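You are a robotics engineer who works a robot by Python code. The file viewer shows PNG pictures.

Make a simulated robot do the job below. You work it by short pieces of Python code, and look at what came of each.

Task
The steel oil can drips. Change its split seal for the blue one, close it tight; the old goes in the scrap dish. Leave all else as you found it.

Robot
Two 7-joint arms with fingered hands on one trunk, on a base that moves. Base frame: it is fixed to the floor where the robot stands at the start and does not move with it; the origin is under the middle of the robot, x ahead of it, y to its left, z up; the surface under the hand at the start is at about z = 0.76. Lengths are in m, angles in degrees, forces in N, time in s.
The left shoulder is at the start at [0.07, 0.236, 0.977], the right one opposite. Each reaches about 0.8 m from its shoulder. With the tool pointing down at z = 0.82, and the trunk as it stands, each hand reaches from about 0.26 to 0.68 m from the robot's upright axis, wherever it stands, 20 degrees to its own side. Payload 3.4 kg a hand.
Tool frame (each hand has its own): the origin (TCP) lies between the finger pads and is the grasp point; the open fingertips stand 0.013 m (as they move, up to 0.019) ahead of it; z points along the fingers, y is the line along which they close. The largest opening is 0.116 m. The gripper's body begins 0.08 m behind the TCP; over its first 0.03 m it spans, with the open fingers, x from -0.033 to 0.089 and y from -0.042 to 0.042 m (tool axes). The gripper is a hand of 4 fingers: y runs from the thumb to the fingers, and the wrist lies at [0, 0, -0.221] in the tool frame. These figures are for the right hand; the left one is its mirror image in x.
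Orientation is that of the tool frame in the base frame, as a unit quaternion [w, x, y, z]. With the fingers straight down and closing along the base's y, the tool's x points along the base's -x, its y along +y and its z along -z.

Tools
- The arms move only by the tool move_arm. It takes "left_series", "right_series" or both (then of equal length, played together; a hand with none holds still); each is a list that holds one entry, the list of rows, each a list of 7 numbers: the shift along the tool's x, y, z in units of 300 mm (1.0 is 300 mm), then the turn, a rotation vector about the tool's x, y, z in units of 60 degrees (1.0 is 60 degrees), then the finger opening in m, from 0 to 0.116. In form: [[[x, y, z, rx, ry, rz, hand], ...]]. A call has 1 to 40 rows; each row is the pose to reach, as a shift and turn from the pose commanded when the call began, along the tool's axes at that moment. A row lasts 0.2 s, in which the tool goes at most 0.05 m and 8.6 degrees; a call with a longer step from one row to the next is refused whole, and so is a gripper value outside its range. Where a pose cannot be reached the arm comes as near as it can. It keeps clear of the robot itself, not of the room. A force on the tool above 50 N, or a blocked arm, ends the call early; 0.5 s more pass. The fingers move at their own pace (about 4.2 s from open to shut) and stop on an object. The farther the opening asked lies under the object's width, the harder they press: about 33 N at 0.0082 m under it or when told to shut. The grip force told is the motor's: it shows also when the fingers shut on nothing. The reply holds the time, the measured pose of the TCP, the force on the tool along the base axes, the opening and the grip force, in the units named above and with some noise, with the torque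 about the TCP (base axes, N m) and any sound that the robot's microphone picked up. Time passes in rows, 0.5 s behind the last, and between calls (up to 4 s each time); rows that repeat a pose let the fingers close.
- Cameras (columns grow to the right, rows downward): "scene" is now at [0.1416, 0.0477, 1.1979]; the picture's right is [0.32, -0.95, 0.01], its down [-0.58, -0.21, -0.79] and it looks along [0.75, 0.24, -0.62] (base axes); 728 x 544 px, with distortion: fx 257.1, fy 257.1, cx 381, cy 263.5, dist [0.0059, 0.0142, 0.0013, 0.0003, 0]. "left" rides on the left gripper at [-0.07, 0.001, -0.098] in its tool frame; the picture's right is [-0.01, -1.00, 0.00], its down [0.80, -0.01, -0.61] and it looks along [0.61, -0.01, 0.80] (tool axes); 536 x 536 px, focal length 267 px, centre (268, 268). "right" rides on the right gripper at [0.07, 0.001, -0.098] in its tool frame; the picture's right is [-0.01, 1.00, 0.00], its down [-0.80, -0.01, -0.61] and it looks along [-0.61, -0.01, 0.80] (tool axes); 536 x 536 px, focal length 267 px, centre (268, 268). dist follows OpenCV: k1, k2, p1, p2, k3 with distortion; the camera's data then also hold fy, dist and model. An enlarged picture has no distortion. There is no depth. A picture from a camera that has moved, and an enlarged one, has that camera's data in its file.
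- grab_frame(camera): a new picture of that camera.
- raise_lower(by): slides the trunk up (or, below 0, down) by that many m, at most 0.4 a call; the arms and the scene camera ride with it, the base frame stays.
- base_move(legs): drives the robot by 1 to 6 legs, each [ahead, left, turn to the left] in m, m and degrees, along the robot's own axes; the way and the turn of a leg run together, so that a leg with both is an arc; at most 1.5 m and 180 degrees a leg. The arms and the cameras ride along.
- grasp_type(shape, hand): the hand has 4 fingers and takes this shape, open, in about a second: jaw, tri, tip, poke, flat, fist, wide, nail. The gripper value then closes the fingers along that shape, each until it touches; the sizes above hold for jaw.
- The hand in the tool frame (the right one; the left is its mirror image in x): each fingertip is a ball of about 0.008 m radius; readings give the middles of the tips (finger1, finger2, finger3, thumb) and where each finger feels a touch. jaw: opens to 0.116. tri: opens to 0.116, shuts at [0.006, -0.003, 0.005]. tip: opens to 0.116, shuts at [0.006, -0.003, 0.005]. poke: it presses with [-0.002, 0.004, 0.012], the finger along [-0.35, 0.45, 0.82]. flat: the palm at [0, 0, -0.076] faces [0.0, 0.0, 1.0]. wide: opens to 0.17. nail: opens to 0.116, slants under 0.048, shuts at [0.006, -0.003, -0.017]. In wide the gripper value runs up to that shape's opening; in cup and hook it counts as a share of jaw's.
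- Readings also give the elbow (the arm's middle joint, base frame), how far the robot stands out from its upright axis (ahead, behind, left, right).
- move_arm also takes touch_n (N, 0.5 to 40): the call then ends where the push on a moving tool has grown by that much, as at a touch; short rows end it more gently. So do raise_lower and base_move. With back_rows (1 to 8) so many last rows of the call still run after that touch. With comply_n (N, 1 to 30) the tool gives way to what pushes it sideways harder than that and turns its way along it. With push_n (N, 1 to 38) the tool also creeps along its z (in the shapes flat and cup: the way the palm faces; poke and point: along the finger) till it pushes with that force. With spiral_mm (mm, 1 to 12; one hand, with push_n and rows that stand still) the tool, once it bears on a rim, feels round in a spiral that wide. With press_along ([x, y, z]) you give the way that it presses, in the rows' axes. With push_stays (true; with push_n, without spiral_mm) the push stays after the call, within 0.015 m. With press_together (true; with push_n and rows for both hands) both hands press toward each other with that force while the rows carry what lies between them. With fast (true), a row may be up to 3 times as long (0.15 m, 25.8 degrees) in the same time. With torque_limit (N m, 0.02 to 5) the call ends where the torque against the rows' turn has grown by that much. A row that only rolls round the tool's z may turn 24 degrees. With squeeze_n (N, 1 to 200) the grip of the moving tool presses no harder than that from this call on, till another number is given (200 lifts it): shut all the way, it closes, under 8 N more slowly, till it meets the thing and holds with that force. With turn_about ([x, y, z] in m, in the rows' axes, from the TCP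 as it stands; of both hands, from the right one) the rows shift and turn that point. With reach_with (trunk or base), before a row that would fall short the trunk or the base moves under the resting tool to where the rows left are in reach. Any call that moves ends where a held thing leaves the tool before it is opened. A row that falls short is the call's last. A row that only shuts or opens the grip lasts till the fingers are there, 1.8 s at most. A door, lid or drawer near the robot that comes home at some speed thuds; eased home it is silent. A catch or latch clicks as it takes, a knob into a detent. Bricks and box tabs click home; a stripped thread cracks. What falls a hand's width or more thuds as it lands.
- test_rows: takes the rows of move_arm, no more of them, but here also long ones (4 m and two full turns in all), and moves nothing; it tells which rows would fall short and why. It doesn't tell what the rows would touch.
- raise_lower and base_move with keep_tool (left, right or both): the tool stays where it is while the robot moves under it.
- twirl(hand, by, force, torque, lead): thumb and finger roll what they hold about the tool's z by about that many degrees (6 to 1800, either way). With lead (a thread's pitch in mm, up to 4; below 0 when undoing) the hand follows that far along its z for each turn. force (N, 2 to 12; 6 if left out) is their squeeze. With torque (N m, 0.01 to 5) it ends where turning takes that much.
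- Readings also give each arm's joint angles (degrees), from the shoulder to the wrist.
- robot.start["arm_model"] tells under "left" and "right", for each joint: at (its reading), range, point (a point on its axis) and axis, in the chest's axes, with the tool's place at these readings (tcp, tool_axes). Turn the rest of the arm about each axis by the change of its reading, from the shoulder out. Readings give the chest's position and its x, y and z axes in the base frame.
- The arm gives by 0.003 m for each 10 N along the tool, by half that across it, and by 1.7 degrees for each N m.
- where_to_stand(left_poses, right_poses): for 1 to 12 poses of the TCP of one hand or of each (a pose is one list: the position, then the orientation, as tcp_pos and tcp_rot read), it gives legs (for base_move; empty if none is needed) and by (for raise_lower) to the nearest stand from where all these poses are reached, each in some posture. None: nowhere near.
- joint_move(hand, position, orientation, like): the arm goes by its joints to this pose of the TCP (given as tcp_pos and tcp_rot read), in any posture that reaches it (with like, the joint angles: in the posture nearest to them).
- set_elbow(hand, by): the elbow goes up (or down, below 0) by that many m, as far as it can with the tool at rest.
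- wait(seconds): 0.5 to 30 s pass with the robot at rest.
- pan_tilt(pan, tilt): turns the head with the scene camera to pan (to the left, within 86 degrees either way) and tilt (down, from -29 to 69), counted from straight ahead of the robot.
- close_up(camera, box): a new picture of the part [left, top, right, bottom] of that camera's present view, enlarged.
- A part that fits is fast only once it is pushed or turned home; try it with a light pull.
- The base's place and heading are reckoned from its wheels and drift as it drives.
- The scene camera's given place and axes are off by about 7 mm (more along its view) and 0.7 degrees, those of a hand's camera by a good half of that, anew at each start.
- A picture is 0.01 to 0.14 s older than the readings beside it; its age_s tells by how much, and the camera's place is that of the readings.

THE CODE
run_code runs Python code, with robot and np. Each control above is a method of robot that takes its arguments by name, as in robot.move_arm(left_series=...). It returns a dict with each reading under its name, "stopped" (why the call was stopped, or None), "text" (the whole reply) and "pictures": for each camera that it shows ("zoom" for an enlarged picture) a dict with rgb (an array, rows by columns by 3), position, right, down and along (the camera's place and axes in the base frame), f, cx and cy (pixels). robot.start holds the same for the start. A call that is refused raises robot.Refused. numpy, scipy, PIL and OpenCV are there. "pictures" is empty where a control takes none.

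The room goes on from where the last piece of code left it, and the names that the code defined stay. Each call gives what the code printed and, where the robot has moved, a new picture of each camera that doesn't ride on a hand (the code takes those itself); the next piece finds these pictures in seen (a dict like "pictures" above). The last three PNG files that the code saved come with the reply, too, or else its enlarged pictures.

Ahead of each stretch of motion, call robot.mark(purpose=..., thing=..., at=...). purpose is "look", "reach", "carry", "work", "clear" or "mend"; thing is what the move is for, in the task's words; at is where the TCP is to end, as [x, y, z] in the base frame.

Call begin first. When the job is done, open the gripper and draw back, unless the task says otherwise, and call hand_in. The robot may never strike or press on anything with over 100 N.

Request:
begin()

```text
The code runs in /workdir/runs/start0.
t: 0.0
left_tcp_pos: [0.4587, 0.2475, 1.057]
left_tcp_rot: [0.0, 0.0, 1.0, 0.0]
left_ft_force: [-0.7, 0.2, -0.2]
left_wrist_torque: [0.02, 0.04, -0.02]
left_finger_gap: 0.1161
left_gripper_force: 0.1
left_shape: jaw
left_fingertips: [[-0.019, 0.0656, 0.0052], [0.0188, 0.0654, 0.0048], [0.019, -0.0655, 0.005], [-0.0194, -0.0661, 0.0049]]
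left_joint angles: [136.5, 38.3, -102.9, 75.6, -58.8, 115.1, -50.1]
left_elbow: [0.2318, 0.3842, 1.1417]
right_tcp_pos: [0.522, -0.1673, 1.0877]
right_tcp_rot: [0.0, -0.001, 1.0, 0.001]
right_ft_force: [-0.8, 0.2, 0.4]
right_wrist_torque: [-0.02, -0.01, -0.02]
right_finger_gap: 0.1158
right_gripper_force: 0.1
right_shape: jaw
right_fingertips: [[0.0192, 0.0657, 0.0052], [-0.0187, 0.0668, 0.0045], [-0.0187, -0.0658, 0.0057], [0.0193, -0.066, 0.006]]
right_joint angles: [135.5, 15.5, -115.0, 42.9, -51.3, 114.4, 116.3]
right_elbow: [0.2674, -0.2863, 1.1606]
trunk travel left (down, up): [-0.483, 0.457]
robot x, y, heading: [-0.003, 0.0024, 0.1]
stands out: [0.57, 0.263, 0.471, 0.34]
chest position: [0.0036, 0.0156, 0.9789]
chest axes: [[1.0, 0.0, -0.0029], [0.0, 0.9999, -0.0152], [0.0029, 0.0152, 0.9999]]
head pan, tilt: [18.5, 37.8]
at 0 s; pictures: scene
```

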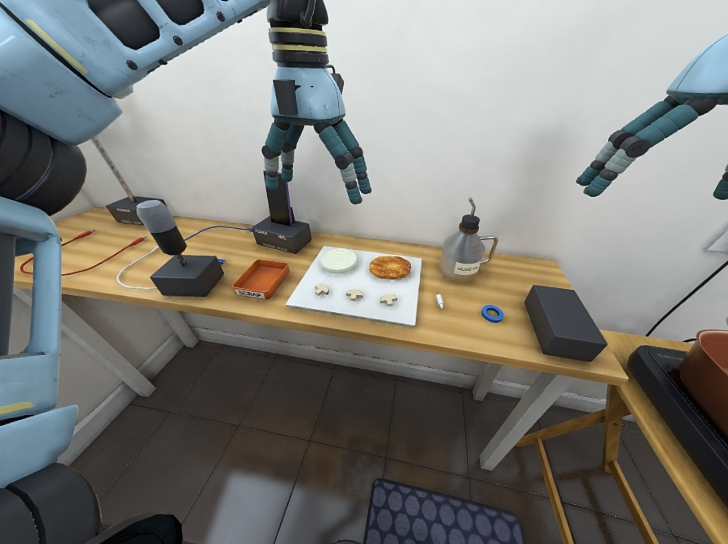

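```python
from PIL import Image
import cv2, json
def save(p,name): Image.fromarray(p['rgb']).save(name)
s=robot.start['pictures']['scene']
print({k:v for k,v in s.items() if k!='rgb'})
r=robot.close_up(camera='scene',box=[420,185,540,330]); save(r['pictures']['zoom'],'a.png'); z1=r['pictures']['zoom']
print({k:v for k,v in z1.items() if k!='rgb'}, z1['rgb'].shape)
r=robot.close_up(camera='scene',box=[210,220,430,340]); save(r['pictures']['zoom'],'b.png'); z2=r['pictures']['zoom']
r=robot.grab_frame(camera='right'); save(r['pictures']['right'],'c.png'); rr0=r['pictures']['right']
print(r['text'])
print(robot.start['arm_model'])
```

```text
{'position': array([0.1416, 0.0477, 1.1979]), 'right': array([ 0.3177, -0.9481,  0.0135]), 'down': array([-0.5828, -0.2065, -0.7859]), 'along': array([ 0.7479,  0.2418, -0.6182]), 'f': 257.1, 'cx': 381.0, 'cy': 263.5, 'fy': 257.1, 'dist': array([0.0059, 0.0142, 0.0013, 0.0003, 0.    ]), 'model': 'radial', 'age_s': 0.043}
{'position': array([0.1416, 0.0477, 1.1979]), 'right': array([ 0.3177, -0.9481,  0.0135]), 'down': array([-0.5828, -0.2065, -0.7859]), 'along': array([ 0.7479,  0.2418, -0.6182]), 'f': 963.5, 'cx': -5.5, 'cy': 294.0, 'age_s': 0.043} (543, 728, 3)
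taken
{'left': {'at': [136.51, 38.28, -102.9, 75.59, -58.84, 115.11, -50.1], 'range': [[-66.0, 170.0], [-23.0, 147.0], [-147.0, 147.0], [2.0, 144.0], [-164.0, 164.0], [-115.0, 115.0], [-172.0, 172.0]], 'point': [[0.0672, 0.1543, 0.0007], [0.0672, 0.2212, 0.0018], [0.1113, 0.2713, 0.0494], [0.231, 0.3662, 0.1684], [0.3091, 0.331, 0.2224], [0.4521, 0.2086, 0.3071], [0.4523, 0.2103, 0.2521]], 'axis': [[0.0, -0.9999, -0.0152], [-0.7275, -0.0105, 0.6861], [-0.5386, -0.6108, -0.5804], [0.6142, 0.1869, -0.7667], [-0.6927, 0.5932, -0.4103], [0.6414, 0.7668, 0.0258], [-0.0048, -0.0297, 0.9995]], 'slides': [False, False, False, False, False, False, False], 'tcp': [0.4531, 0.2152, 0.0857], 'tool_axes': [[-1.0, 0.0, -0.0048], [-0.0002, 0.9996, 0.0297], [0.0048, 0.0297, -0.9995]]}, 'right': {'at': [135.54, 15.54, -114.98, 42.91, -51.26, 114.35, 116.31], 'range': [[-66.0, 170.0], [-23.0, 147.0], [-147.0, 147.0], [2.0, 144.0], [-164.0, 164.0], [-115.0, 115.0], [-172.0, 172.0]], 'point': [[0.0672, -0.184, -0.0044], [0.0672, -0.2509, -0.0054], [0.1224, -0.2738, 0.0508], [0.2647, -0.302, 0.1789], [0.347, -0.2877, 0.2362], [0.515, -0.2069, 0.3247], [0.5153, -0.2052, 0.2697]], 'axis': [[0.0, -0.9999, -0.0152], [0.7158, 0.0107, -0.6983], [0.6728, -0.2784, 0.6854], [-0.5698, 0.3959, 0.7201], [0.8141, 0.3918, 0.4287], [-0.4442, 0.8956, 0.0251], [0.0051, 0.0305, -0.9995]], 'slides': [False, False, False, False, False, False, False], 'tcp': [0.5161, -0.2001, 0.1034], 'tool_axes': [[-1.0, -0.001, -0.0051], [-0.0011, 0.9995, 0.0305], [0.0051, 0.0305, -0.9995]]}}
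at 0 s; pictures: a.png, b.png, c.png
```

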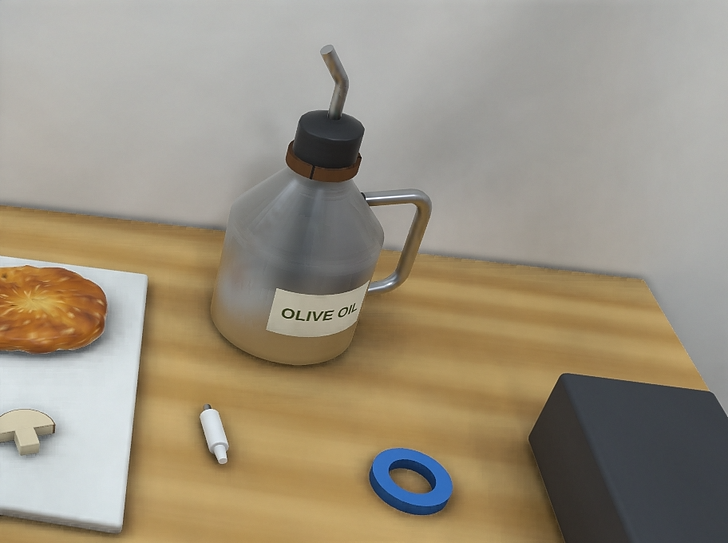

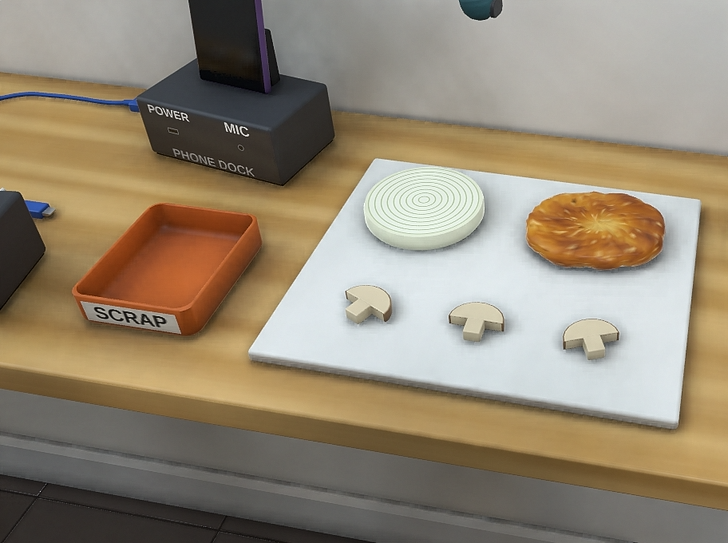

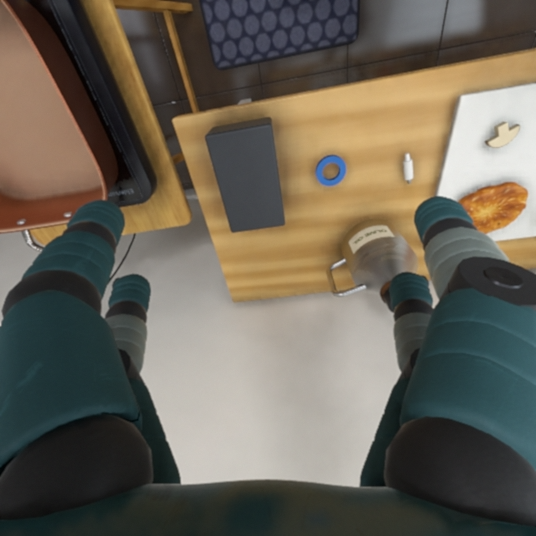

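```python
r=robot.close_up(camera='scene',box=[440,190,505,245]); save(r['pictures']['zoom'],'a.png'); z3=r['pictures']['zoom']
print({k:v for k,v in z3.items() if k!='rgb'}, z3['rgb'].shape)
r=robot.close_up(camera='right',box=[290,140,460,320]); save(r['pictures']['zoom'],'b.png'); z4=r['pictures']['zoom']
print({k:v for k,v in z4.items() if k!='rgb'}, z4['rgb'].shape)
r=robot.grab_frame(camera='left'); save(r['pictures']['left'],'c.png'); ll0=r['pictures']['left']
print({k:v for k,v in ll0.items() if k!='rgb'})
print({k:v for k,v in rr0.items() if k!='rgb'})
print(robot.start.keys())
```

```text
{'position': array([0.1416, 0.0477, 1.1979]), 'right': array([ 0.3177, -0.9481,  0.0135]), 'down': array([-0.5828, -0.2065, -0.7859]), 'along': array([ 0.7479,  0.2418, -0.6182]), 'f': 2538.2, 'cx': -537.6, 'cy': 725.3, 'age_s': 0.043} (543, 728, 3)
{'position': array([ 0.4528, -0.1677,  1.1831]), 'right': array([8.2e-03, 1.0e+00, 8.0e-04]), 'down': array([ 0.7952, -0.0069,  0.6064]), 'along': array([ 0.6064, -0.0043, -0.7952]), 'f': 793.9, 'cx': -50.6, 'cy': 381.2, 'age_s': 0.033} (536, 536, 3)
{'position': array([0.5295, 0.2454, 1.1535]), 'right': array([ 9.1e-03, -1.0e+00,  3.0e-04]), 'down': array([-0.7937, -0.007 ,  0.6082]), 'along': array([-0.6082, -0.0057, -0.7937]), 'f': 266.6, 'cx': 268.0, 'cy': 268.0, 'age_s': 0.023}
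{'position': array([ 0.4528, -0.1677,  1.1831]), 'right': array([8.2e-03, 1.0e+00, 8.0e-04]), 'down': array([ 0.7952, -0.0069,  0.6064]), 'along': array([ 0.6064, -0.0043, -0.7952]), 'f': 266.6, 'cx': 268.0, 'cy': 268.0, 'age_s': 0.033}
dict_keys(['stopped', 'text', 't', 'left_tcp_pos', 'left_tcp_rot', 'left_ft_force', 'left_wrist_torque', 'left_finger_gap', 'left_gripper_force', 'left_shape', 'left_fingertips', 'left_joint angles', 'left_elbow', 'right_tcp_pos', 'right_tcp_rot', 'right_ft_force', 'right_wrist_torque', 'right_finger_gap', 'right_gripper_force', 'right_shape', 'right_fingertips', 'right_joint angles', 'right_elbow', 'trunk travel left (down, up)', 'robot x, y, heading', 'stands out', 'chest position', 'chest axes', 'head pan, tilt', 'pictures', 'arm_model'])
at 0 s; pictures: a.png, b.png, c.png
```

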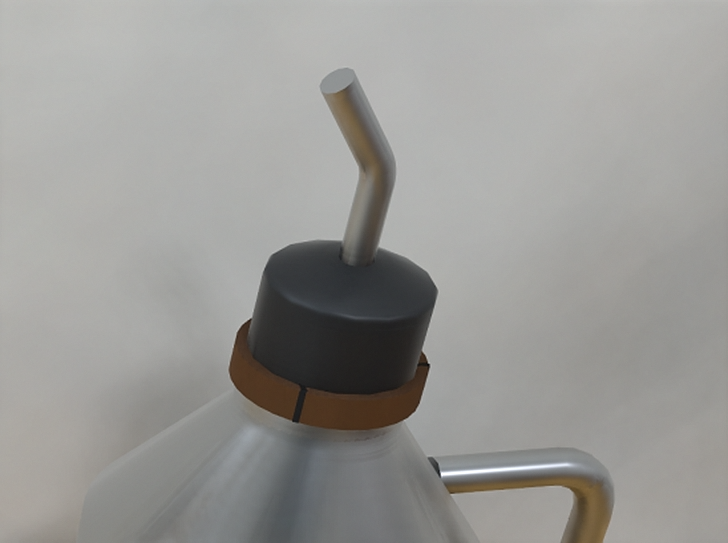

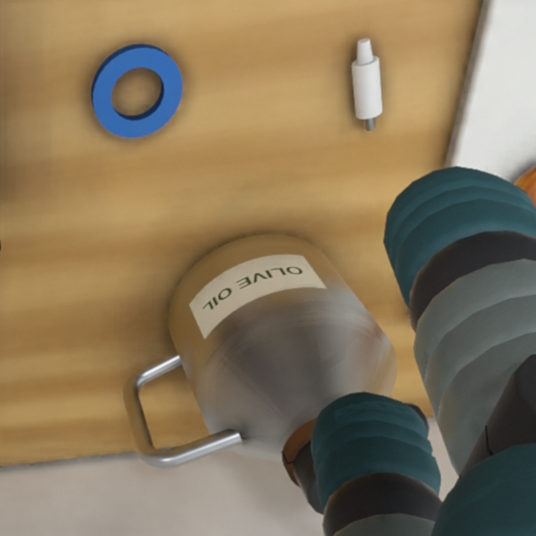

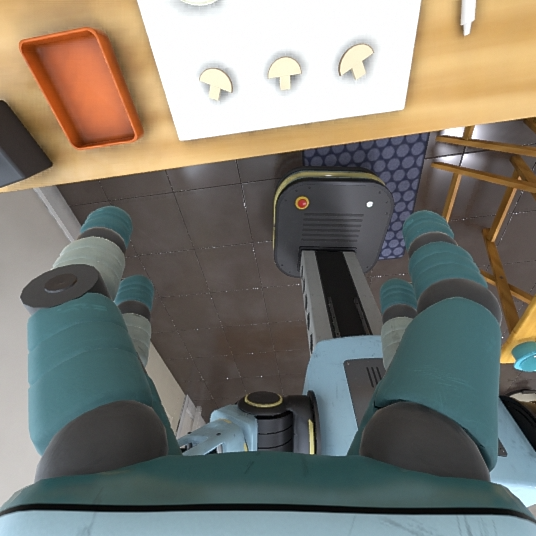

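```python
from scipy.spatial.transform import Rotation as Rot
np.set_printoptions(precision=4,suppress=True)
def ray(p,u,v):
    if 'dist' in p and p.get('dist') is not None:
        K=np.array([[p['f'],0,p['cx']],[0,p.get('fy',p['f']),p['cy']],[0,0,1]])
        x,y=cv2.undistortPoints(np.array([[[u,v]]],float),K,np.array(p['dist']))[0,0]
    else: x=(u-p['cx'])/p['f']; y=(v-p['cy'])/p['f']
    d=np.array(p['along'])+x*np.array(p['right'])+y*np.array(p['down'])
    return np.array(p['position']),d/np.linalg.norm(d)
def onz(p,u,v,z):
    o,d=ray(p,u,v); return o+d*(z-o[2])/d[2]
def tri(*obs):
    A=np.zeros((3,3));b=np.zeros(3);R=[]
    for p,u,v in obs:
        o,d=ray(p,u,v);M=np.eye(3)-np.outer(d,d);A+=M;b+=M@o;R.append((o,M))
    X=np.linalg.solve(A,b); return X,[round(float(np.linalg.norm(M@(X-o))),4) for o,M in R]
def proj(p,X):
    X=np.atleast_2d(X)-np.array(p['position'])
    x=X@np.array(p['right']);y=X@np.array(p['down']);z=X@np.array(p['along'])
    if p.get('dist') is not None:
        K=np.array([[p['f'],0,p['cx']],[0,p.get('fy',p['f']),p['cy']],[0,0,1]])
        return cv2.projectPoints(np.stack([x,y,z],1),np.zeros(3),np.zeros(3),K,np.array(p['dist']))[0][:,0]
    return np.stack([p['cx']+p['f']*x/z,p['cy']+p['f']*y/z],1)
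print('blue top centre',tri((z1,411.5,477.5),(z4,138,92)))
print('white tip',tri((z1,223,461),(z4,364,41)))
print('white pin',tri((z1,207,406),(z4,370,129)))
print('handle top at can',tri((z1,364,199),(z4,241,438)))
print('label tl',tri((z1,277,289),(z4,327,289)))
print('label bl',tri((z1,266,331),(z4,303,256)))
print('mush',tri((z2,476,318),(ll0,285,68)))
print('board corner',tri((z2,248,354),(ll0,180,140)), tri((z2,679,422),(ll0,405,109)))
print('board corner R', tri((z2,679,422),(rr0,460,95)))
print('dish corner',tri((z2,74,292),(ll0,74,148)),tri((z2,186,311),(ll0,143,140)),tri((z2,256,216),(ll0,96,28)),tri((z2,156,203),(ll0,19,42)))
for z in (0.76,0.765,0.77):
    print(z,onz(z1,411.5,477.5,z),onz(z4,138,92,z), np.linalg.norm(onz(z4,93,92,z)-onz(z4,183,92,z)))
```

```text
blue top centre (array([ 0.5843, -0.0706,  0.7628]), [0.0006, 0.0006])
white tip (array([0.559 , 0.0377, 0.7649]), [0.0012, 0.0012])
white pin (array([0.6033, 0.0542, 0.7648]), [0.0017, 0.0017])
handle top at can (array([ 0.7364, -0.0148,  0.8583]), [0.0042, 0.0042])
label tl (array([0.6676, 0.0276, 0.8203]), [0.0028, 0.0028])
label bl (array([0.6678, 0.0279, 0.7843]), [0.0026, 0.0026])
mush (array([0.5238, 0.23  , 0.7786]), [0.0044, 0.0044])
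board corner (array([0.4472, 0.3634, 0.7716]), [0.0029, 0.0029]) (array([0.4855, 0.0797, 0.7749]), [0.0032, 0.0032])
board corner R (array([0.4863, 0.0824, 0.7709]), [0.0002, 0.0002])
dish corner (array([0.4413, 0.4933, 0.7922]), [0.0023, 0.0023]) (array([0.4503, 0.4051, 0.7939]), [0.0052, 0.0052]) (array([0.5548, 0.424 , 0.7921]), [0.0045, 0.0045]) (array([0.5439, 0.5084, 0.7905]), [0.0036, 0.0036])
0.76 [ 0.5866 -0.0717  0.76  ] [ 0.5855 -0.0695  0.76  ] 0.047223864658578196
0.765 [ 0.5815 -0.0704  0.765 ] [ 0.584  -0.0707  0.765 ] 0.04666579488005563
0.77 [ 0.5764 -0.069   0.77  ] [ 0.5824 -0.0718  0.77  ] 0.04610772510153309
at 0 s; pictures: none, as the robot has not moved
```

```python
r=robot.close_up(camera='scene',box=[472,297,512,327]); save(r['pictures']['zoom'],'a.png'); z5=r['pictures']['zoom']
r=robot.close_up(camera='right',box=[306,146,356,196]); save(r['pictures']['zoom'],'b.png'); z6=r['pictures']['zoom']
r=robot.close_up(camera='scene',box=[425,195,515,290]); save(r['pictures']['zoom'],'c.png'); z7=r['pictures']['zoom']
for z in (z5,z6,z7): print(z['f'],z['cx'],z['cy'])
```

```text
4067.1 -1386.5 -492.5
2858.0 -407.4 1307.8
1468.6 -143.4 391.4
at 0 s; pictures: a.png, b.png, c.png
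```

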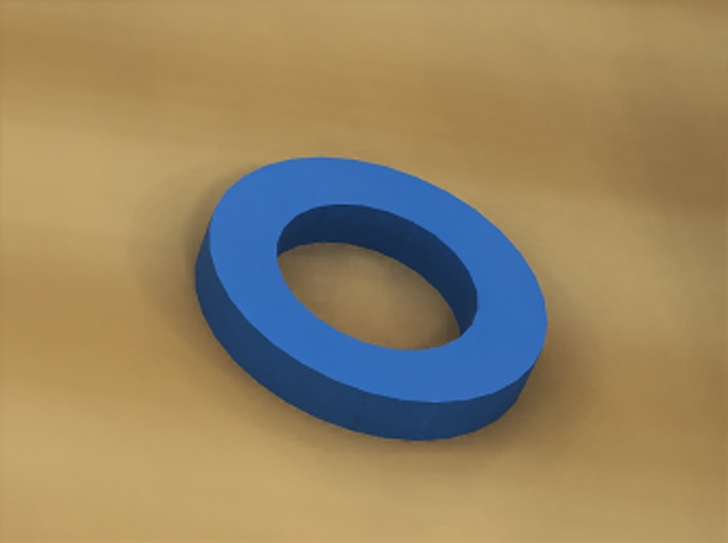

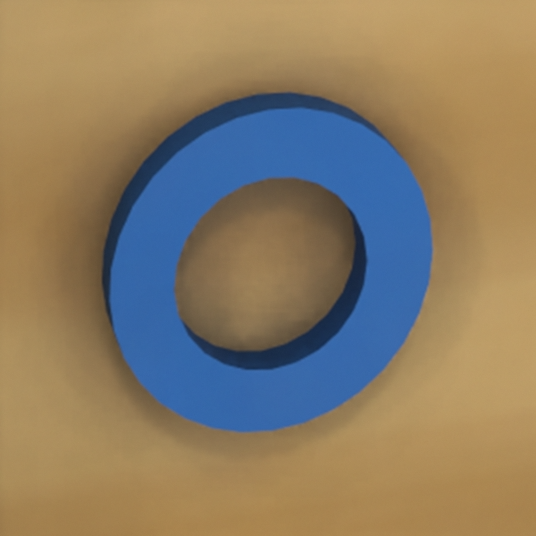

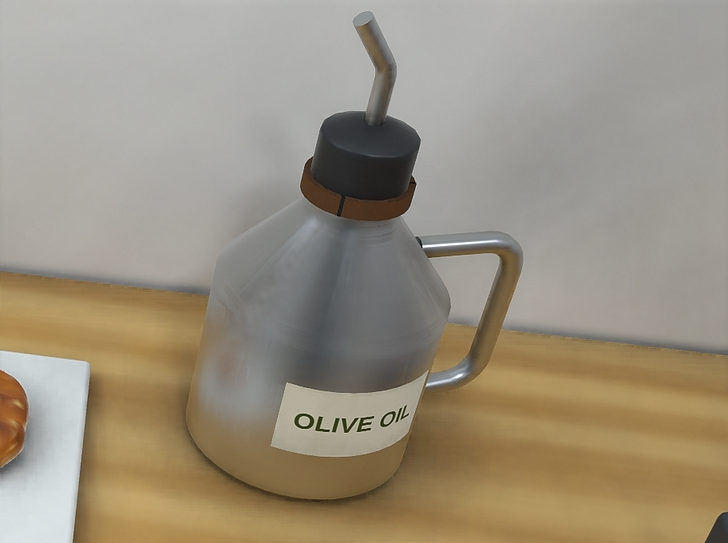

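```python
from scipy.optimize import least_squares
def fitc(P):
    P=np.array(P)[:,:2]
    r=least_squares(lambda q:np.linalg.norm(P-q[:2],axis=1)-q[2],[*P.mean(0),0.02]); return r.x, float(np.std(r.fun))
def bluecont(p,thr=140):
    im=p['rgb'].astype(int); m=((im[...,2]>thr)&(im[...,2]-im[...,0]>60)).astype(np.uint8)
    cs,_=cv2.findContours(m,cv2.RETR_LIST,cv2.CHAIN_APPROX_NONE); cs=sorted(cs,key=len,reverse=True)[:2]; return [c[:,0]+0.5 for c in cs]
for p in (z5,z6):
    for z in (0.763,0.766):
        print(z,[fitc([onz(p,u,v,z) for u,v in c[::5]]) for c in bluecont(p)])
def circ(c,r,z,n=60):
    a=np.linspace(0,2*np.pi,n); return np.stack([c[0]+r*np.cos(a),c[1]+r*np.sin(a),np.full(n,z)],1)
def overlay(p,curves,name):
    im=p['rgb'].copy()
    for i,c in enumerate(curves):
        q=proj(p,c)-0.5
        cv2.polylines(im,[np.round(q*16).astype(np.int32)],False,[(255,0,0),(0,255,0),(255,255,0),(0,255,255),(255,0,255)][i%5],1,cv2.LINE_AA,4)
    Image.fromarray(im).save(name)
base=[(186,425),(200,452),(230,477),(270,494),(310,500),(350,497),(380,486),(398,466)]
for z in (0.755,0.757,0.76): print(z,fitc([onz(z7,u,v,z) for u,v in base]))
base2=[(169,308),(178,282),(200,258),(230,241),(270,234),(300,239),(322,254)]
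for z in (0.755,0.757,0.76): print(z,fitc([onz(z4,u,v,z) for u,v in base2]))
overlay(z5,[circ((0.584,-0.071),0.023,0.763),circ((0.584,-0.071),0.023,0.755)],'a.png')
```

```text
0.763 [(array([ 0.5848, -0.0713,  0.0223]), 0.00011321091282041398), (array([ 0.5849, -0.0713,  0.0135]), 7.36153259036175e-05)]
0.766 [(array([ 0.5818, -0.0705,  0.0221]), 0.00011242996837695972), (array([ 0.5818, -0.0705,  0.0134]), 7.310751726321824e-05)]
0.763 [(array([ 0.5858, -0.0702,  0.023 ]), 5.2978902656489756e-05), (array([ 0.5858, -0.0702,  0.0139]), 5.565333167986526e-05)]
0.766 [(array([ 0.5849, -0.0709,  0.0228]), 5.260057200195671e-05), (array([ 0.5849, -0.0709,  0.0138]), 5.525590250814336e-05)]
0.755 (array([0.719 , 0.0166, 0.0502]), 0.00021016459068612853)
0.757 (array([0.7164, 0.0167, 0.05  ]), 0.00020921555211901068)
0.76 (array([0.7125, 0.0169, 0.0496]), 0.000207791994268359)
0.755 (array([0.7216, 0.0204, 0.0512]), 0.0003085524302819409)
0.757 (array([0.7204, 0.0195, 0.0509]), 0.0003071109332939404)
0.76 (array([0.7185, 0.0182, 0.0506]), 0.00030494868781194264)
at 0 s; pictures: a.png
```

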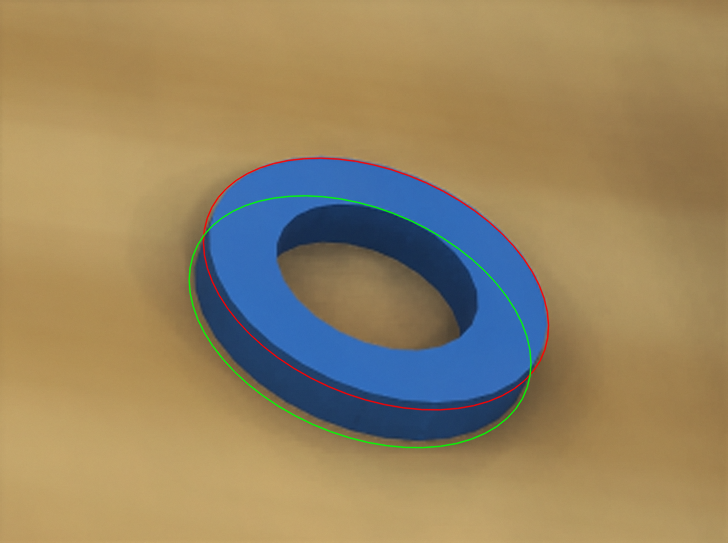

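```python
C=np.array([0.7164,0.0167])
def onaxis(p,u,v,C):
    o,d=ray(p,u,v); t=((C-o[:2])@d[:2])/(d[:2]@d[:2]); return o+t*d
print('cap top centre',onaxis(z3,359,256,C))
print('bend',onaxis(z3,378,170,C))
print('tip',onaxis(z3,338,81,C))
print('cap edge L/R',onaxis(z3,266,265,C),onaxis(z3,437,292,C))
print('seal bot L/R',onaxis(z3,229,371,C),onaxis(z3,422,396,C))
print('seal top L/R',onaxis(z3,236,340,C),onaxis(z3,430,365,C))
print('shoulder L/R',onaxis(z7,216,262,C),onaxis(z7,451,303,C))
print('handle',tri((z7,510,244),(z4,155,459)),tri((z7,470,374),(z4,131,385)),tri((z7,420,245),(z4,241,438)))
overlay(z3,[circ(C,0.0225,0.896),circ(C,0.0225,0.888),circ(C,0.0195,0.917),circ(C,0.0195,0.896),circ(C,0.05,0.843)],'a.png')
overlay(z7,[circ(C,0.0225,0.896),circ(C,0.0225,0.888),circ(C,0.0195,0.917),circ(C,0.05,0.757),circ(C,0.05,0.843)],'b.png')
overlay(z4,[circ([.7204,.0195],r,z) for r,z in [(0.0225,0.896),(0.0225,0.888),(0.0195,0.917),(0.05,0.757),(0.05,0.843)]],'c.png')
# table
for uv in [(555,259),(627,380),(300,325),(420,243),(100,210)]: print(uv,onz(s,*uv,0.757))
for uv in [(233,301),(173,118),(535,50),(330,293)]: print(uv,onz(rr0,*uv,0.757))
print('box',tri((s,532,285),(rr0,284,226)),tri((s,574,290),(rr0,231,233)),tri((s,607,344),(rr0,205,137)),tri((s,556,337),(rr0,272,125)))
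```

```text
cap top centre [0.7163 0.0151 0.9199]
bend [0.7163 0.0158 0.9416]
tip [0.7168 0.0289 0.961 ]
cap edge L/R [0.7168 0.0351 0.9137] [ 0.7146 -0.0037  0.9149]
seal bot L/R [0.7168 0.0379 0.8843] [ 0.7142 -0.0068  0.8878]
seal top L/R [0.7168 0.038  0.8929] [ 0.7142 -0.0066  0.8962]
shoulder L/R [0.7148 0.066  0.8413] [ 0.7093 -0.033   0.8457]
handle (array([ 0.76  , -0.0549,  0.8517]), [0.002, 0.002]) (array([ 0.7618, -0.0559,  0.7793]), [0.0032, 0.0032]) (array([ 0.7361, -0.0148,  0.859 ]), [0.0039, 0.0039])
(555, 259) [ 0.8619 -0.2429  0.757 ]
(627, 380) [ 0.5062 -0.2925  0.757 ]
(300, 325) [0.4186 0.3148 0.757 ]
(420, 243) [0.8128 0.1389 0.757 ]
(100, 210) [0.6352 1.2573 0.757 ]
(233, 301) [ 0.8691 -0.2484  0.757 ]
(173, 118) [ 0.5113 -0.3014  0.757 ]
(535, 50) [0.441  0.1635 0.757 ]
(330, 293) [ 0.847  -0.0363  0.757 ]
box (array([ 0.657 , -0.1439,  0.805 ]), [0.0003, 0.0003]) (array([ 0.6691, -0.2289,  0.8056]), [0.0002, 0.0002]) (array([ 0.5266, -0.2472,  0.8101]), [0.0017, 0.0017]) (array([ 0.512 , -0.1635,  0.8123]), [0.0007, 0.0007])
at 0 s; pictures: a.png, b.png, c.png
```

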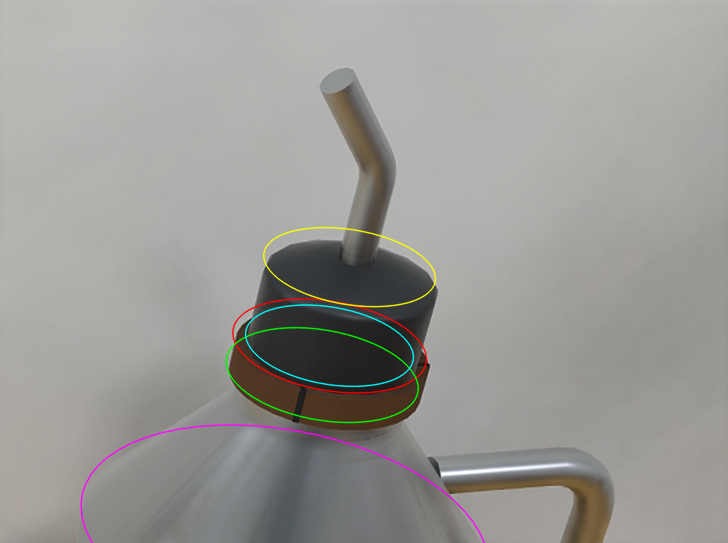

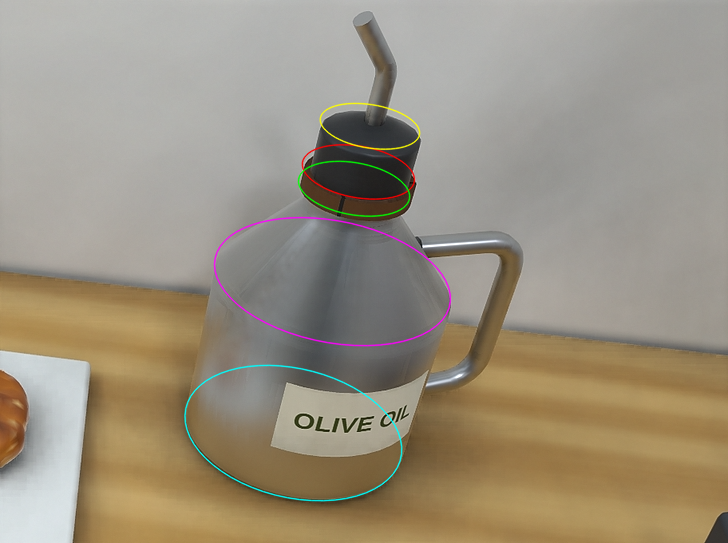

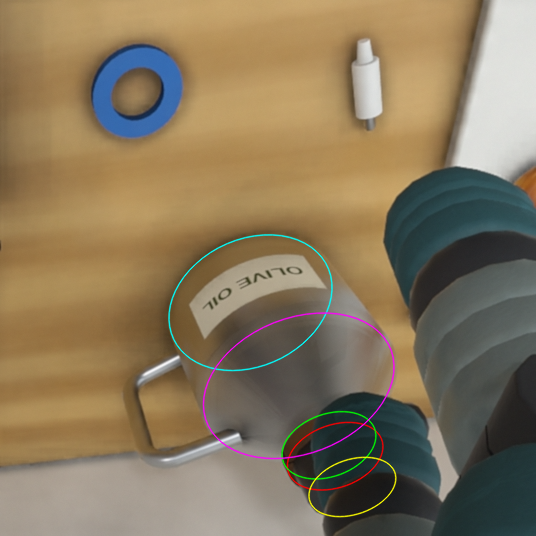

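```python
for uv in [(200,342),(350,370),(470,392),(590,410)]: print('skirting',uv,onz(s,*uv,0.0))
for uv in [(487,469),(148,394),(522,447),(480,400)]: print('legs',uv,onz(s,*uv,0.0))
for uv in [(447,218),(477,255),(430,165)]: print('legs L',uv,onz(ll0,*uv,0.0))
for z in (0.1,0.2,0.3):
    print('base',z,[onz(ll0,*uv,z) for uv in [(275,200),(330,170),(391,200)]])
print('2nd table corner',tri((s,600,331),(rr0,191,222)))
for uv in [(255,243),(295,254),(311,240)]: print('dock',onz(s,*uv,0.757))
print('phone top',onaxis(s,277,172,np.array([0.68,0.50])))
print('mic',onz(s,160,294,0.757),onz(s,206,296,0.757),onaxis(s,152,201,np.array([0.44,0.65])))
print('food',onz(z2,424,200,0.782),onz(z2,596,222,0.782),onz(z2,665,230,0.782),onz(z2,700,200,0.769))
AM=robot.start['arm_model']
cp0=np.array(robot.start['chest position']); ca0=np.array(robot.start['chest axes'])
def fk(side,q):
    m=AM[side]; R=np.eye(3); t=np.zeros(3); pts=[]
    for i in range(7):
        p=np.array(m['point'][i]); a=np.array(m['axis'][i]); a=a/np.linalg.norm(a)
        pts.append(R@p+t)
        Ri=Rot.from_rotvec(a*np.radians(q[i]-m['at'][i])).as_matrix()
        t=R@(p-Ri@p)+t; R=R@Ri
    return R@np.array(m['tcp'])+t, R@np.array(m['tool_axes']).T, np.array(pts)
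for side in ('left','right'):
    p,R,pts=fk(side,AM[side]['at'])
    print(side,cp0+ca0.T@p,cp0+ca0@p,robot.start[side+'_tcp_pos'], cp0+ca0.T@pts[3],cp0+ca0@pts[3],robot.start[side+'_elbow'])
    print(ca0.T@R)
```

```text
skirting (200, 342) [0.6264 1.213  0.    ]
skirting (350, 370) [0.7365 0.391  0.    ]
skirting (470, 392) [ 0.8192 -0.1755  0.    ]
skirting (590, 410) [ 0.9163 -0.6724  0.    ]
legs (487, 469) [ 0.5492 -0.2494  0.    ]
legs (148, 394) [0.35   1.1999 0.    ]
legs (522, 447) [ 0.6675 -0.3799  0.    ]
legs (480, 400) [ 0.7974 -0.22    0.    ]
legs L (447, 218) [-0.0466 -0.6135  0.    ]
legs L (477, 255) [-0.2586 -0.8607  0.    ]
legs L (430, 165) [ 0.1975 -0.4395  0.    ]
base 0.1 [array([0.0792, 0.2119, 0.1   ]), array([0.204 , 0.0013, 0.1   ]), array([ 0.0836, -0.2713,  0.1   ])]
base 0.2 [array([0.122 , 0.2151, 0.2   ]), array([0.2349, 0.0245, 0.2   ]), array([ 0.1259, -0.2222,  0.2   ])]
base 0.3 [array([0.1647, 0.2183, 0.3   ]), array([0.2658, 0.0476, 0.3   ]), array([ 0.1682, -0.1732,  0.3   ])]
2nd table corner (array([ 0.7132, -0.3421,  0.6688]), [0.0098, 0.0098])
dock [0.6429 0.6143 0.757 ]
dock [0.6343 0.4685 0.757 ]
dock [0.7146 0.4636 0.757 ]
phone top [0.6789 0.5014 0.9743]
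mic [0.3924 0.6735 0.757 ] [0.4211 0.5688 0.757 ] [0.4614 0.6384 0.9665]
food [0.6277 0.3245 0.782 ] [0.6467 0.1855 0.782 ] [0.655  0.1322 0.782 ] [0.7199 0.1163 0.769 ]
left [0.4569 0.2321 1.06  ] [0.4565 0.2295 1.0692] [0.4587, 0.2475, 1.057] [0.2351 0.3843 1.141 ] [0.2341 0.3792 1.1535] [0.2318, 0.3842, 1.1417]
[[-1.     -0.0001  0.0019]
 [-0.0001  1.      0.0145]
 [-0.0019  0.0145 -0.9999]]
right [ 0.52   -0.1829  1.0838] [ 0.5194 -0.1861  1.0807] [0.522, -0.1673, 1.0877] [ 0.2688 -0.2837  1.1616] [ 0.2678 -0.2891  1.154 ] [0.2674, -0.2863, 1.1606]
[[-1.     -0.001   0.0022]
 [-0.0011  0.9999  0.0153]
 [-0.0022  0.0153 -0.9999]]
at 0 s; pictures: none, as the robot has not moved
```

```python
def Rdown(yaw):  # yaw 0 = start orientation
    return Rot.from_euler('z',yaw,degrees=True).as_matrix()@np.diag([-1.,1,-1])
def Rside(az,pitch): # left hand, camera on top
    return Rot.from_euler('z',az,degrees=True).as_matrix()@Rot.from_euler('y',-(90-pitch),degrees=True).as_matrix()@np.diag([-1.,1,-1])
def q_of(R):
    x,y,z,w=Rot.from_matrix(R).as_quat(); return [float(w),float(x),float(y),float(z)]
def R_of(q): return Rot.from_quat([q[1],q[2],q[3],q[0]]).as_matrix()
def ik(side,P,R,stand,q0,ez=None):
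    off=cp0+np.array(stand); rng=np.array(AM[side]['range'])
    def f(q):
        p,Rq,pts=fk(side,q); e=[(off+ca0.T@p-P)*100, Rot.from_matrix(R.T@ca0.T@Rq).as_rotvec()*30, ((q-rng.mean(1))/(rng[:,1]-rng[:,0])*2)**2*0.1]
        if ez is not None: e.append([((off+ca0.T@pts[3])[2]-ez)*2])
        return np.concatenate(e)
    r=least_squares(f,np.clip(q0,rng[:,0]+1,rng[:,1]-1),bounds=(rng[:,0],rng[:,1]))
    p,Rq,pts=fk(side,r.x); return r.x.round(0),round(np.linalg.norm(r.fun[:6]),2),(off+ca0.T@pts[3]).round(2)
for stand in [(0.14,0.04,0.15),(0.14,0.08,0.15),(0.14,0.04,0.0)]:
    print(stand)
    q=np.array(AM['left']['at'])
    for n,P,R in [('hold',[.718,.018,.81],Rside(-40,15)),('neck',[.718,.018,.895],Rdown(-40)),('dish',[.497,.457,.80],Rdown(0)),('blue',[.585,-.07,.77],Rdown(-40))]:
        o=ik('left',np.array(P),R,stand,q); q=o[0]; print(' L',n,*o)
    q=np.array(AM['right']['at'])
    for n,P,R in [('above',[.718,.018,1.0],Rdown(0)),('cap',[.718,.018,.909],Rdown(0)),('park',[.66,-.25,1.0],Rdown(0))]:
        o=ik('right',np.array(P),R,stand,q); q=o[0]; print(' R',n,*o)
print(robot.where_to_stand(left_poses=[[.718,.018,.81]+q_of(Rside(-40,15)),[.718,.018,.95]+q_of(Rdown(-40)),[.497,.457,.80]+q_of(Rdown(0)),[.585,-.07,.77]+q_of(Rdown(-40))],right_poses=[[.718,.018,1.0]+q_of(Rdown(0)),[.718,.018,.909]+q_of(Rdown(0))])['text'])
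```

```text
(0.14, 0.04, 0.15)
 L hold [  14.   13.  -36.   91. -147.   20. -105.] 0.0 [0.3  0.32 0.87]
 L neck [ 90. -10. -94.  33. -86.  88. -87.] 0.0 [0.48 0.2  1.13]
 L dish [ 10.  95. -33. 116. -95.  67. -65.] 0.0 [0.23 0.55 1.14]
 L blue [  77.  -10. -100.   60.  -97.   77.  -58.] 0.0 [0.47 0.2  1.06]
 R above [104.  -0. -98.  43. -75.  95. 133.] 0.0 [ 0.48 -0.17  1.19]
 R cap [ 94.   2. -98.  48. -81.  87. 135.] 0.0 [ 0.48 -0.18  1.14]
 R park [107.  52. -97.  86. -80.  97. 124.] 0.0 [ 0.39 -0.39  1.18]
(0.14, 0.08, 0.15)
 L hold [  15.    6.  -36.   87. -155.   21. -103.] 0.0 [0.3  0.33 0.87]
 L neck [ 89. -23. -90.  14. -91.  88. -93.] 0.73 [0.45 0.18 1.12]
 L dish [  72.   26. -111.    2.  -61.   95. -115.] 19.57 [0.45 0.41 1.04]
 L blue [ 75. -21. -98.  45. -98.  78. -62.] 0.0 [0.45 0.19 1.06]
 R above [ 105.    8. -100.   52.  -73.   93.  133.] 0.0 [ 0.48 -0.17  1.2 ]
 R cap [  95.   10. -100.   56.  -81.   86.  135.] 0.0 [ 0.48 -0.18  1.15]
 R park [106.  56. -95.  84. -82.  99. 118.] 0.0 [ 0.38 -0.37  1.17]
(0.14, 0.04, 0.0)
 L hold [  31.   24.  -43.  110. -157.   40.  -73.] 0.0 [0.36 0.37 0.77]
 L neck [105. -20. -84.  12. -88. 103. -97.] 0.52 [0.45 0.16 1.04]
 L dish [  95.   33. -112.    2.  -71.  114. -121.] 19.35 [0.45 0.4  0.99]
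 L blue [ 99.  -7. -98.  68. -78.  85. -56.] 0.0 [0.48 0.21 1.01]
 R above [117. -15. -96.  11. -72. 111. 118.] 1.84 [ 0.44 -0.1   1.09]
 R cap [109.  -6. -96.  31. -74. 102. 128.] 0.0 [ 0.47 -0.14  1.06]
 R park [ 126.   41. -102.   66.  -70.  111.  117.] 0.0 [ 0.4  -0.35  1.1 ]
legs: [[0.3, 0.0, 0.0]]
by: 0.1
at 0 s; pictures: scene
```

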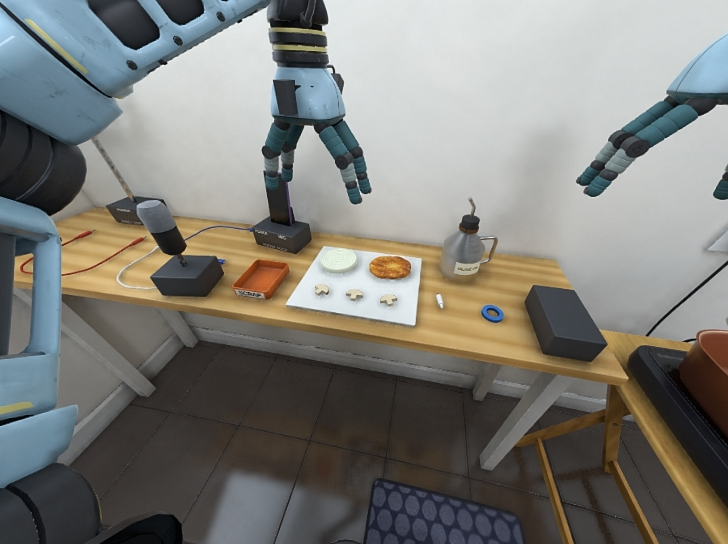

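```python
for stand in [(0.20,0.0,0.12),(0.22,0.0,0.15)]:
    print(stand)
    q=np.array(AM['left']['at'])
    for n,P,R,ez in [('hold',[.718,.018,.81],Rside(-40,15),1.0),('neck',[.718,.018,.895],Rdown(-40),None),('neck+',[.718,.018,.96],Rdown(-40),None),('dish',[.497,.457,.80],Rdown(0),1.1),('blue',[.585,-.07,.77],Rdown(-40),None)]:
        o=ik('left',np.array(P),R,stand,np.array([70,30,-80,80,-90,70,-70]),ez); print(' L',n,*o)
    q=np.array(AM['right']['at'])
    for n,P,R in [('above',[.718,.018,1.0],Rdown(0)),('cap',[.718,.018,.909],Rdown(0)),('park',[.66,-.22,1.0],Rdown(0))]:
        o=ik('right',np.array(P),R,stand,q); q=o[0]; print(' R',n,*o)
for dx,dz in [(0.2,0.12),(0.22,0.12),(0.25,0.12)]:
    d=np.array([dx,0,dz])
    f=lambda P,R:list(np.array(P)-d)+q_of(R)
    print(dx,dz,robot.where_to_stand(left_poses=[f([.718,.018,.81],Rside(-40,15)),f([.718,.018,.95],Rdown(-40)),f([.497,.457,.80],Rdown(0)),f([.585,-.07,.77],Rdown(-40))],right_poses=[f([.718,.018,.99],Rdown(0)),f([.718,.018,.909],Rdown(0))])['text'])
```

```text
(0.2, 0.0, 0.12)
 L hold [   9.   31.  -40.  111. -164.   22.  -76.] 0.01 [0.33 0.36 0.86]
 L neck [  99.   12. -100.   73.  -79.   85.  -70.] 0.0 [0.54 0.27 1.14]
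 L neck+ [106.  11. -99.  70. -73.  91. -72.] 0.0 [0.53 0.26 1.17]
 L dish [ 77. 109. -95. 124. -96.  74. -75.] 0.0 [0.21 0.5  1.11]
 L blue [  85.    3. -104.   89.  -95.   76.  -42.] 0.0 [0.54 0.22 1.07]
 R above [ 112.    2. -102.   60.  -65.   92.  146.] 0.0 [ 0.53 -0.22  1.2 ]
 R cap [ 102.    5. -102.   66.  -74.   85.  150.] 0.0 [ 0.54 -0.23  1.15]
 R park [114.  52. -98. 102. -73.  98. 140.] 0.0 [ 0.45 -0.43  1.17]
(0.22, 0.0, 0.15)
 L hold [   2.   29.  -38.  110. -164.   18.  -82.] 0.01 [0.32 0.35 0.88]
 L neck [  96.   14. -100.   80.  -82.   83.  -66.] 0.0 [0.56 0.28 1.15]
 L neck+ [104.  14. -99.  79. -75.  87. -67.] 0.0 [0.56 0.28 1.19]
 L dish [  93.  113. -113.  125. -103.   74.  -76.] 0.0 [0.21 0.5  1.11]
 L blue [  81.    3. -105.   91. -100.   75.  -39.] 0.0 [0.56 0.22 1.07]
 R above [ 112.    6. -103.   70.  -66.   88.  151.] 0.0 [ 0.55 -0.24  1.22]
 R cap [ 100.    7. -103.   74.  -77.   82.  154.] 0.0 [ 0.56 -0.24  1.17]
 R park [109.  56. -96. 109. -76.  96. 144.] 0.0 [ 0.46 -0.45  1.18]
0.2 0.12 legs: [[0.075, 0.0, 0.0]]
by: 0.0
0.22 0.12 legs: [[0.075, 0.0, 0.0]]
by: 0.0
0.25 0.12 legs: [[0.075, 0.0, 0.0]]
by: 0.0
at 0 s; pictures: scene
```

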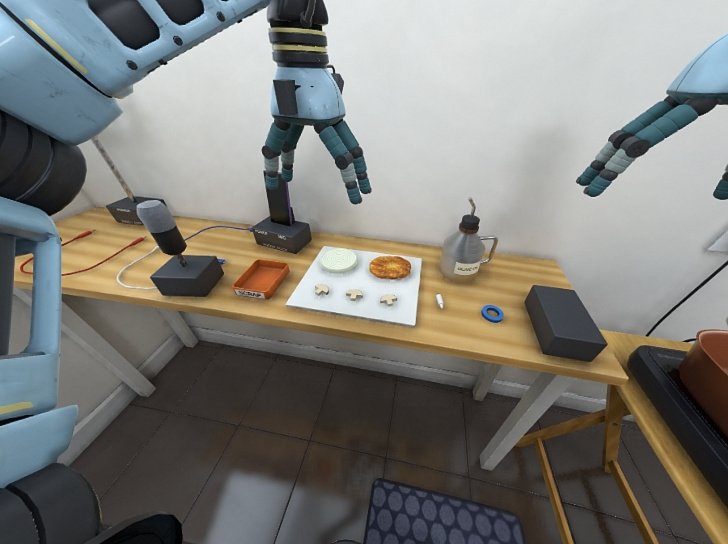

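```python
d=np.array([0.2,0,0.12])
f=lambda P,R:list(np.array(P)-d)+q_of(R)
for n,P,R in [('hold40',[.718,.018,.81],Rside(-40,15)),('hold60',[.718,.018,.81],Rside(-60,15)),('neck',[.718,.018,.95],Rdown(-40)),('dish',[.497,.457,.80],Rdown(0)),('blue',[.585,-.07,.77],Rdown(-40))]:
    o=robot.where_to_stand(left_poses=[f(P,R)]); print(n,o['legs'],o['by'])
for n,P,R in [('above',[.718,.018,.99],Rdown(0)),('cap',[.718,.018,.909],Rdown(0))]:
    o=robot.where_to_stand(right_poses=[f(P,R)]); print(n,o['legs'],o['by'])
for az in (-50,-60,-70):
  for ez in (0.9,1.1):
    print(az,ez,*ik('left',np.array([.718,.018,.81]),Rside(az,13),(0.2,0,0.12),np.array([70,30,-80,80,-90,70,-70]),ez))
cmd={h:(np.array(robot.start[h+'_tcp_pos']),R_of(robot.start[h+'_tcp_rot'])) for h in ('left','right')}
def row(h,P,R,g):
    P0,R0=cmd[h]
    return [*map(float,R0.T@(np.array(P)-P0)/0.3),*map(float,Rot.from_matrix(R0.T@R).as_rotvec(degrees=True)/60),float(g)]
for az in (-45,-60):
    R=Rside(az,13);P=np.array([.718,.018,.81])-d
    print(robot.test_rows(left_series=[[row('left',P-0.1*R[:,2],R,.116),row('left',P,R,.116)]])['text'])
print(robot.test_rows(right_series=[[row('right',np.array([.718,.018,1.0])-d,Rdown(0),.116),row('right',np.array([.718,.018,.909])-d,Rdown(0),.116)]])['text'])
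```

```text
hold40 [] 0.0
hold60 [] 0.0
neck [[0.075, 0.0, 0.0]] 0.0
dish [] 0.0
blue [] 0.0
above [[0.075, 0.0, 0.0]] 0.0
cap [[0.075, 0.0, 0.0]] 0.0
-50 0.9 [  20.   40.  -50.  106. -131.   11.  -99.] 0.0 [0.36 0.4  0.89]
-50 1.1 [  29.   45.  -62.  106. -164.    7.  -59.] 0.01 [0.39 0.41 0.92]
-60 0.9 [  50.   49.  -83.  100. -164.   -7.  -48.] 0.0 [0.43 0.42 0.97]
-60 1.1 [  93.   35. -140.  100.  -85.  -35.  -98.] 0.0 [0.51 0.38 1.09]
-70 0.9 [  25.   36.  -45.   92.  -66.   35. -166.] 0.0 [0.39 0.38 0.9 ]
-70 1.1 [  32.   41.  -55.   92.  -54.   30. -172.] 0.02 [0.4  0.4  0.92]
left hand would fall short: row 1 (row 1: joint 5 at its end (1 is at the shoulder); short by 0.075 m and 17.0 degrees; another posture of the arm reaches the last pose; with reach_with the robot looks for a place from which the rows are in reach)
left fingertips at the last pose, as now bent (base frame): [[0.57, 0.057, 0.707], [0.564, 0.063, 0.67], [0.471, -0.03, 0.67], [0.477, -0.036, 0.707]]
every row is in reach
left fingertips at the last pose, as now bent (base frame): [[0.579, 0.042, 0.707], [0.575, 0.049, 0.67], [0.46, -0.017, 0.67], [0.465, -0.024, 0.707]]
every row is in reach
right fingertips at the last pose, as now bent (base frame): [[0.498, 0.083, 0.781], [0.536, 0.083, 0.781], [0.536, -0.049, 0.782], [0.498, -0.049, 0.781]]
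at 0 s; pictures: scene
```

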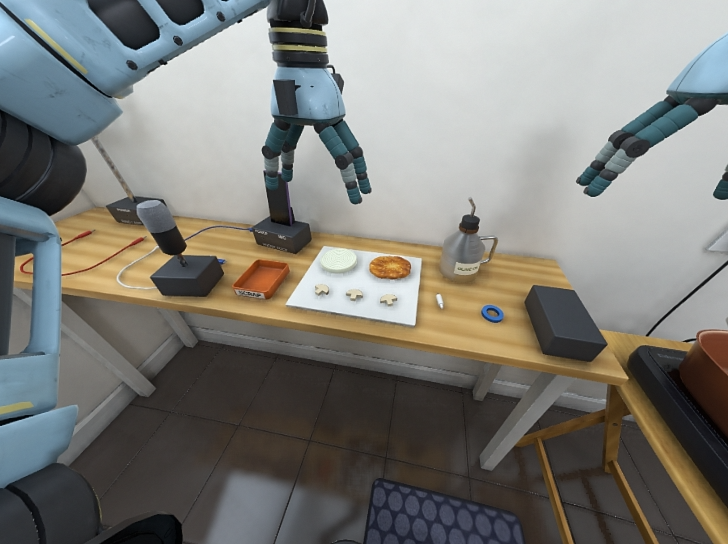

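```python
def seqtest(d,az,pitch,yaw=-50):
    d=np.array(d)
    R=Rside(az,pitch);P=np.array([.718,.018,.81]);N=np.array([.718,.018,.895]);up=np.array([0,0,1.])
    L=[(P-0.09*R[:,2]+0.02*up,R),(P,R),(P-0.08*R[:,2]+0.02*up,R),(N+0.05*up,Rdown(yaw)),(N,Rdown(yaw)),(N+0.05*up,Rdown(yaw)),(np.array([.497,.457,.79]),Rdown(0)),(np.array([.585,-.07,.85]),Rdown(yaw)),(np.array([.585,-.07,.77]),Rdown(yaw)),(N+0.05*up,Rdown(yaw)),(P-0.08*R[:,2]+0.02*up,R),(P,R)]
    o=robot.test_rows(left_series=[[row('left',p-d,r,.116) for p,r in L]])
    print(d,az,pitch,o['text'].split('\nleft fingertips')[0][:400]); return o
for d in [(0.2,0,0.12),(0.2,0,0.05)]:
  for az,pitch in [(-50,15),(-55,15),(-60,15),(-65,15),(-70,15)]:
    o=seqtest(d,az,pitch)
print(o.keys())
```

```text
[0.2  0.   0.12] -50 15 every row is in reach
[0.2  0.   0.12] -55 15 every row is in reach
[0.2  0.   0.12] -60 15 every row is in reach
[0.2  0.   0.12] -65 15 every row is in reach
[0.2  0.   0.12] -70 15 every row is in reach
[0.2  0.   0.05] -50 15 every row is in reach
[0.2  0.   0.05] -55 15 every row is in reach
[0.2  0.   0.05] -60 15 every row is in reach
[0.2  0.   0.05] -65 15 every row is in reach
[0.2  0.   0.05] -70 15 every row is in reach
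dict_keys(['stopped', 'text', 'every row is in reach', 'left fingertips at the last pose, as now bent (base frame)', 'pictures'])
at 0 s; pictures: scene
```

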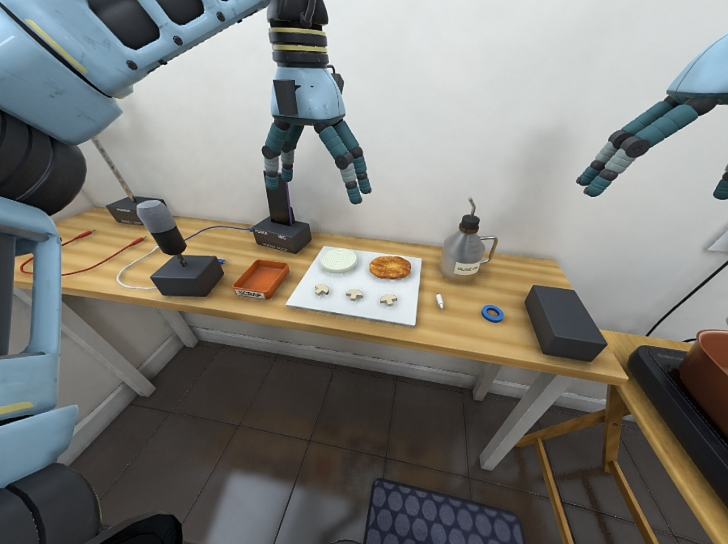

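```python
def show(r,hs=('left','right')):
    print('t',r['t'],'stopped',r['stopped'])
    for h in hs:
        print(h,'pos',r[h+'_tcp_pos'],'rot',r[h+'_tcp_rot'],'F',r[h+'_ft_force'],'T',r[h+'_wrist_torque'],'gap',r[h+'_finger_gap'],'grip',r[h+'_gripper_force'],'\n   q',r[h+'_joint angles'],'elbow',r[h+'_elbow'])
    for l in r['text'].split('\n'):
        if not any(l.startswith(k) for k in ('t:','left_tcp','right_tcp','left_ft_force','right_ft_force','left_wrist','right_wrist','left_finger','right_finger','left_grip','right_grip','left_shape','right_shape','left_joint','right_joint','left_elbow','right_elbow','trunk','robot x','stands','chest','head')): print('  >',l)
robot.mark(purpose='reach',thing='steel oil can',at=[0.659,0.2475,1.057])
r=robot.raise_lower(by=0.12,keep_tool='both'); show(r)
r=robot.base_move(legs=[[0.2,0,0]]); print(r['text']); last=r
```

```text
t 2.3 stopped None
left pos [0.4588, 0.2472, 1.0566] rot [0.0, 0.0, 1.0, -0.001] F [0.6, 0.6, 1.2] T [0.01, 0.0, 0.01] gap 0.1161 grip 0.1 
   q [129.2, 48.8, -107.5, 96.5, -64.1, 100.5, -44.1] elbow [0.2333, 0.4244, 1.2122]
right pos [0.522, -0.1679, 1.0848] rot [-0.001, -0.001, 1.0, 0.0] F [0.0, 0.2, -0.1] T [0.04, 0.0, 0.01] gap 0.1158 grip 0.1 
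   q [132.2, 29.3, -118.1, 73.4, -53.8, 95.8, 126.9] elbow [0.2652, -0.347, 1.2538]
t: 4.8
left_tcp_pos: [0.6608, 0.2463, 1.0571]
left_tcp_rot: [0.0, 0.001, 1.0, -0.001]
left_ft_force: [-0.2, 1.3, 0.3]
left_wrist_torque: [-0.02, -0.03, 0.04]
left_finger_gap: 0.1161
left_gripper_force: 0.1
left_shape: jaw
left_fingertips: [[-0.019, 0.0656, 0.0052], [0.0188, 0.0654, 0.0048], [0.019, -0.0655, 0.005], [-0.0194, -0.0661, 0.0049]]
left_joint angles: [128.7, 49.3, -107.8, 95.7, -64.5, 100.3, -45.3]
left_elbow: [0.4365, 0.4228, 1.2121]
right_tcp_pos: [0.722, -0.168, 1.087]
right_tcp_rot: [0.0, 0.001, 1.0, -0.002]
right_ft_force: [-0.1, 0.1, 0.6]
right_wrist_torque: [0.01, -0.03, 0.0]
right_finger_gap: 0.1158
right_gripper_force: 0.1
right_shape: jaw
right_fingertips: [[0.0192, 0.0657, 0.0052], [-0.0187, 0.0668, 0.0045], [-0.0187, -0.0658, 0.0057], [0.0193, -0.066, 0.006]]
right_joint angles: [131.5, 27.8, -118.0, 71.8, -53.7, 96.0, 126.8]
right_elbow: [0.4751, -0.3409, 1.2514]
trunk travel left (down, up): [-0.602, 0.338]
robot x, y, heading: [0.2086, 0.0004, -0.1]
stands out: [0.569, 0.264, 0.51, 0.405]
chest position: [0.2011, 0.0101, 1.0966]
chest axes: [[1.0, -0.0024, 0.0031], [0.0024, 0.9999, -0.0103], [-0.0031, 0.0103, 0.9999]]
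head pan, tilt: [18.5, 37.8]
at 5 s; pictures: scene
```

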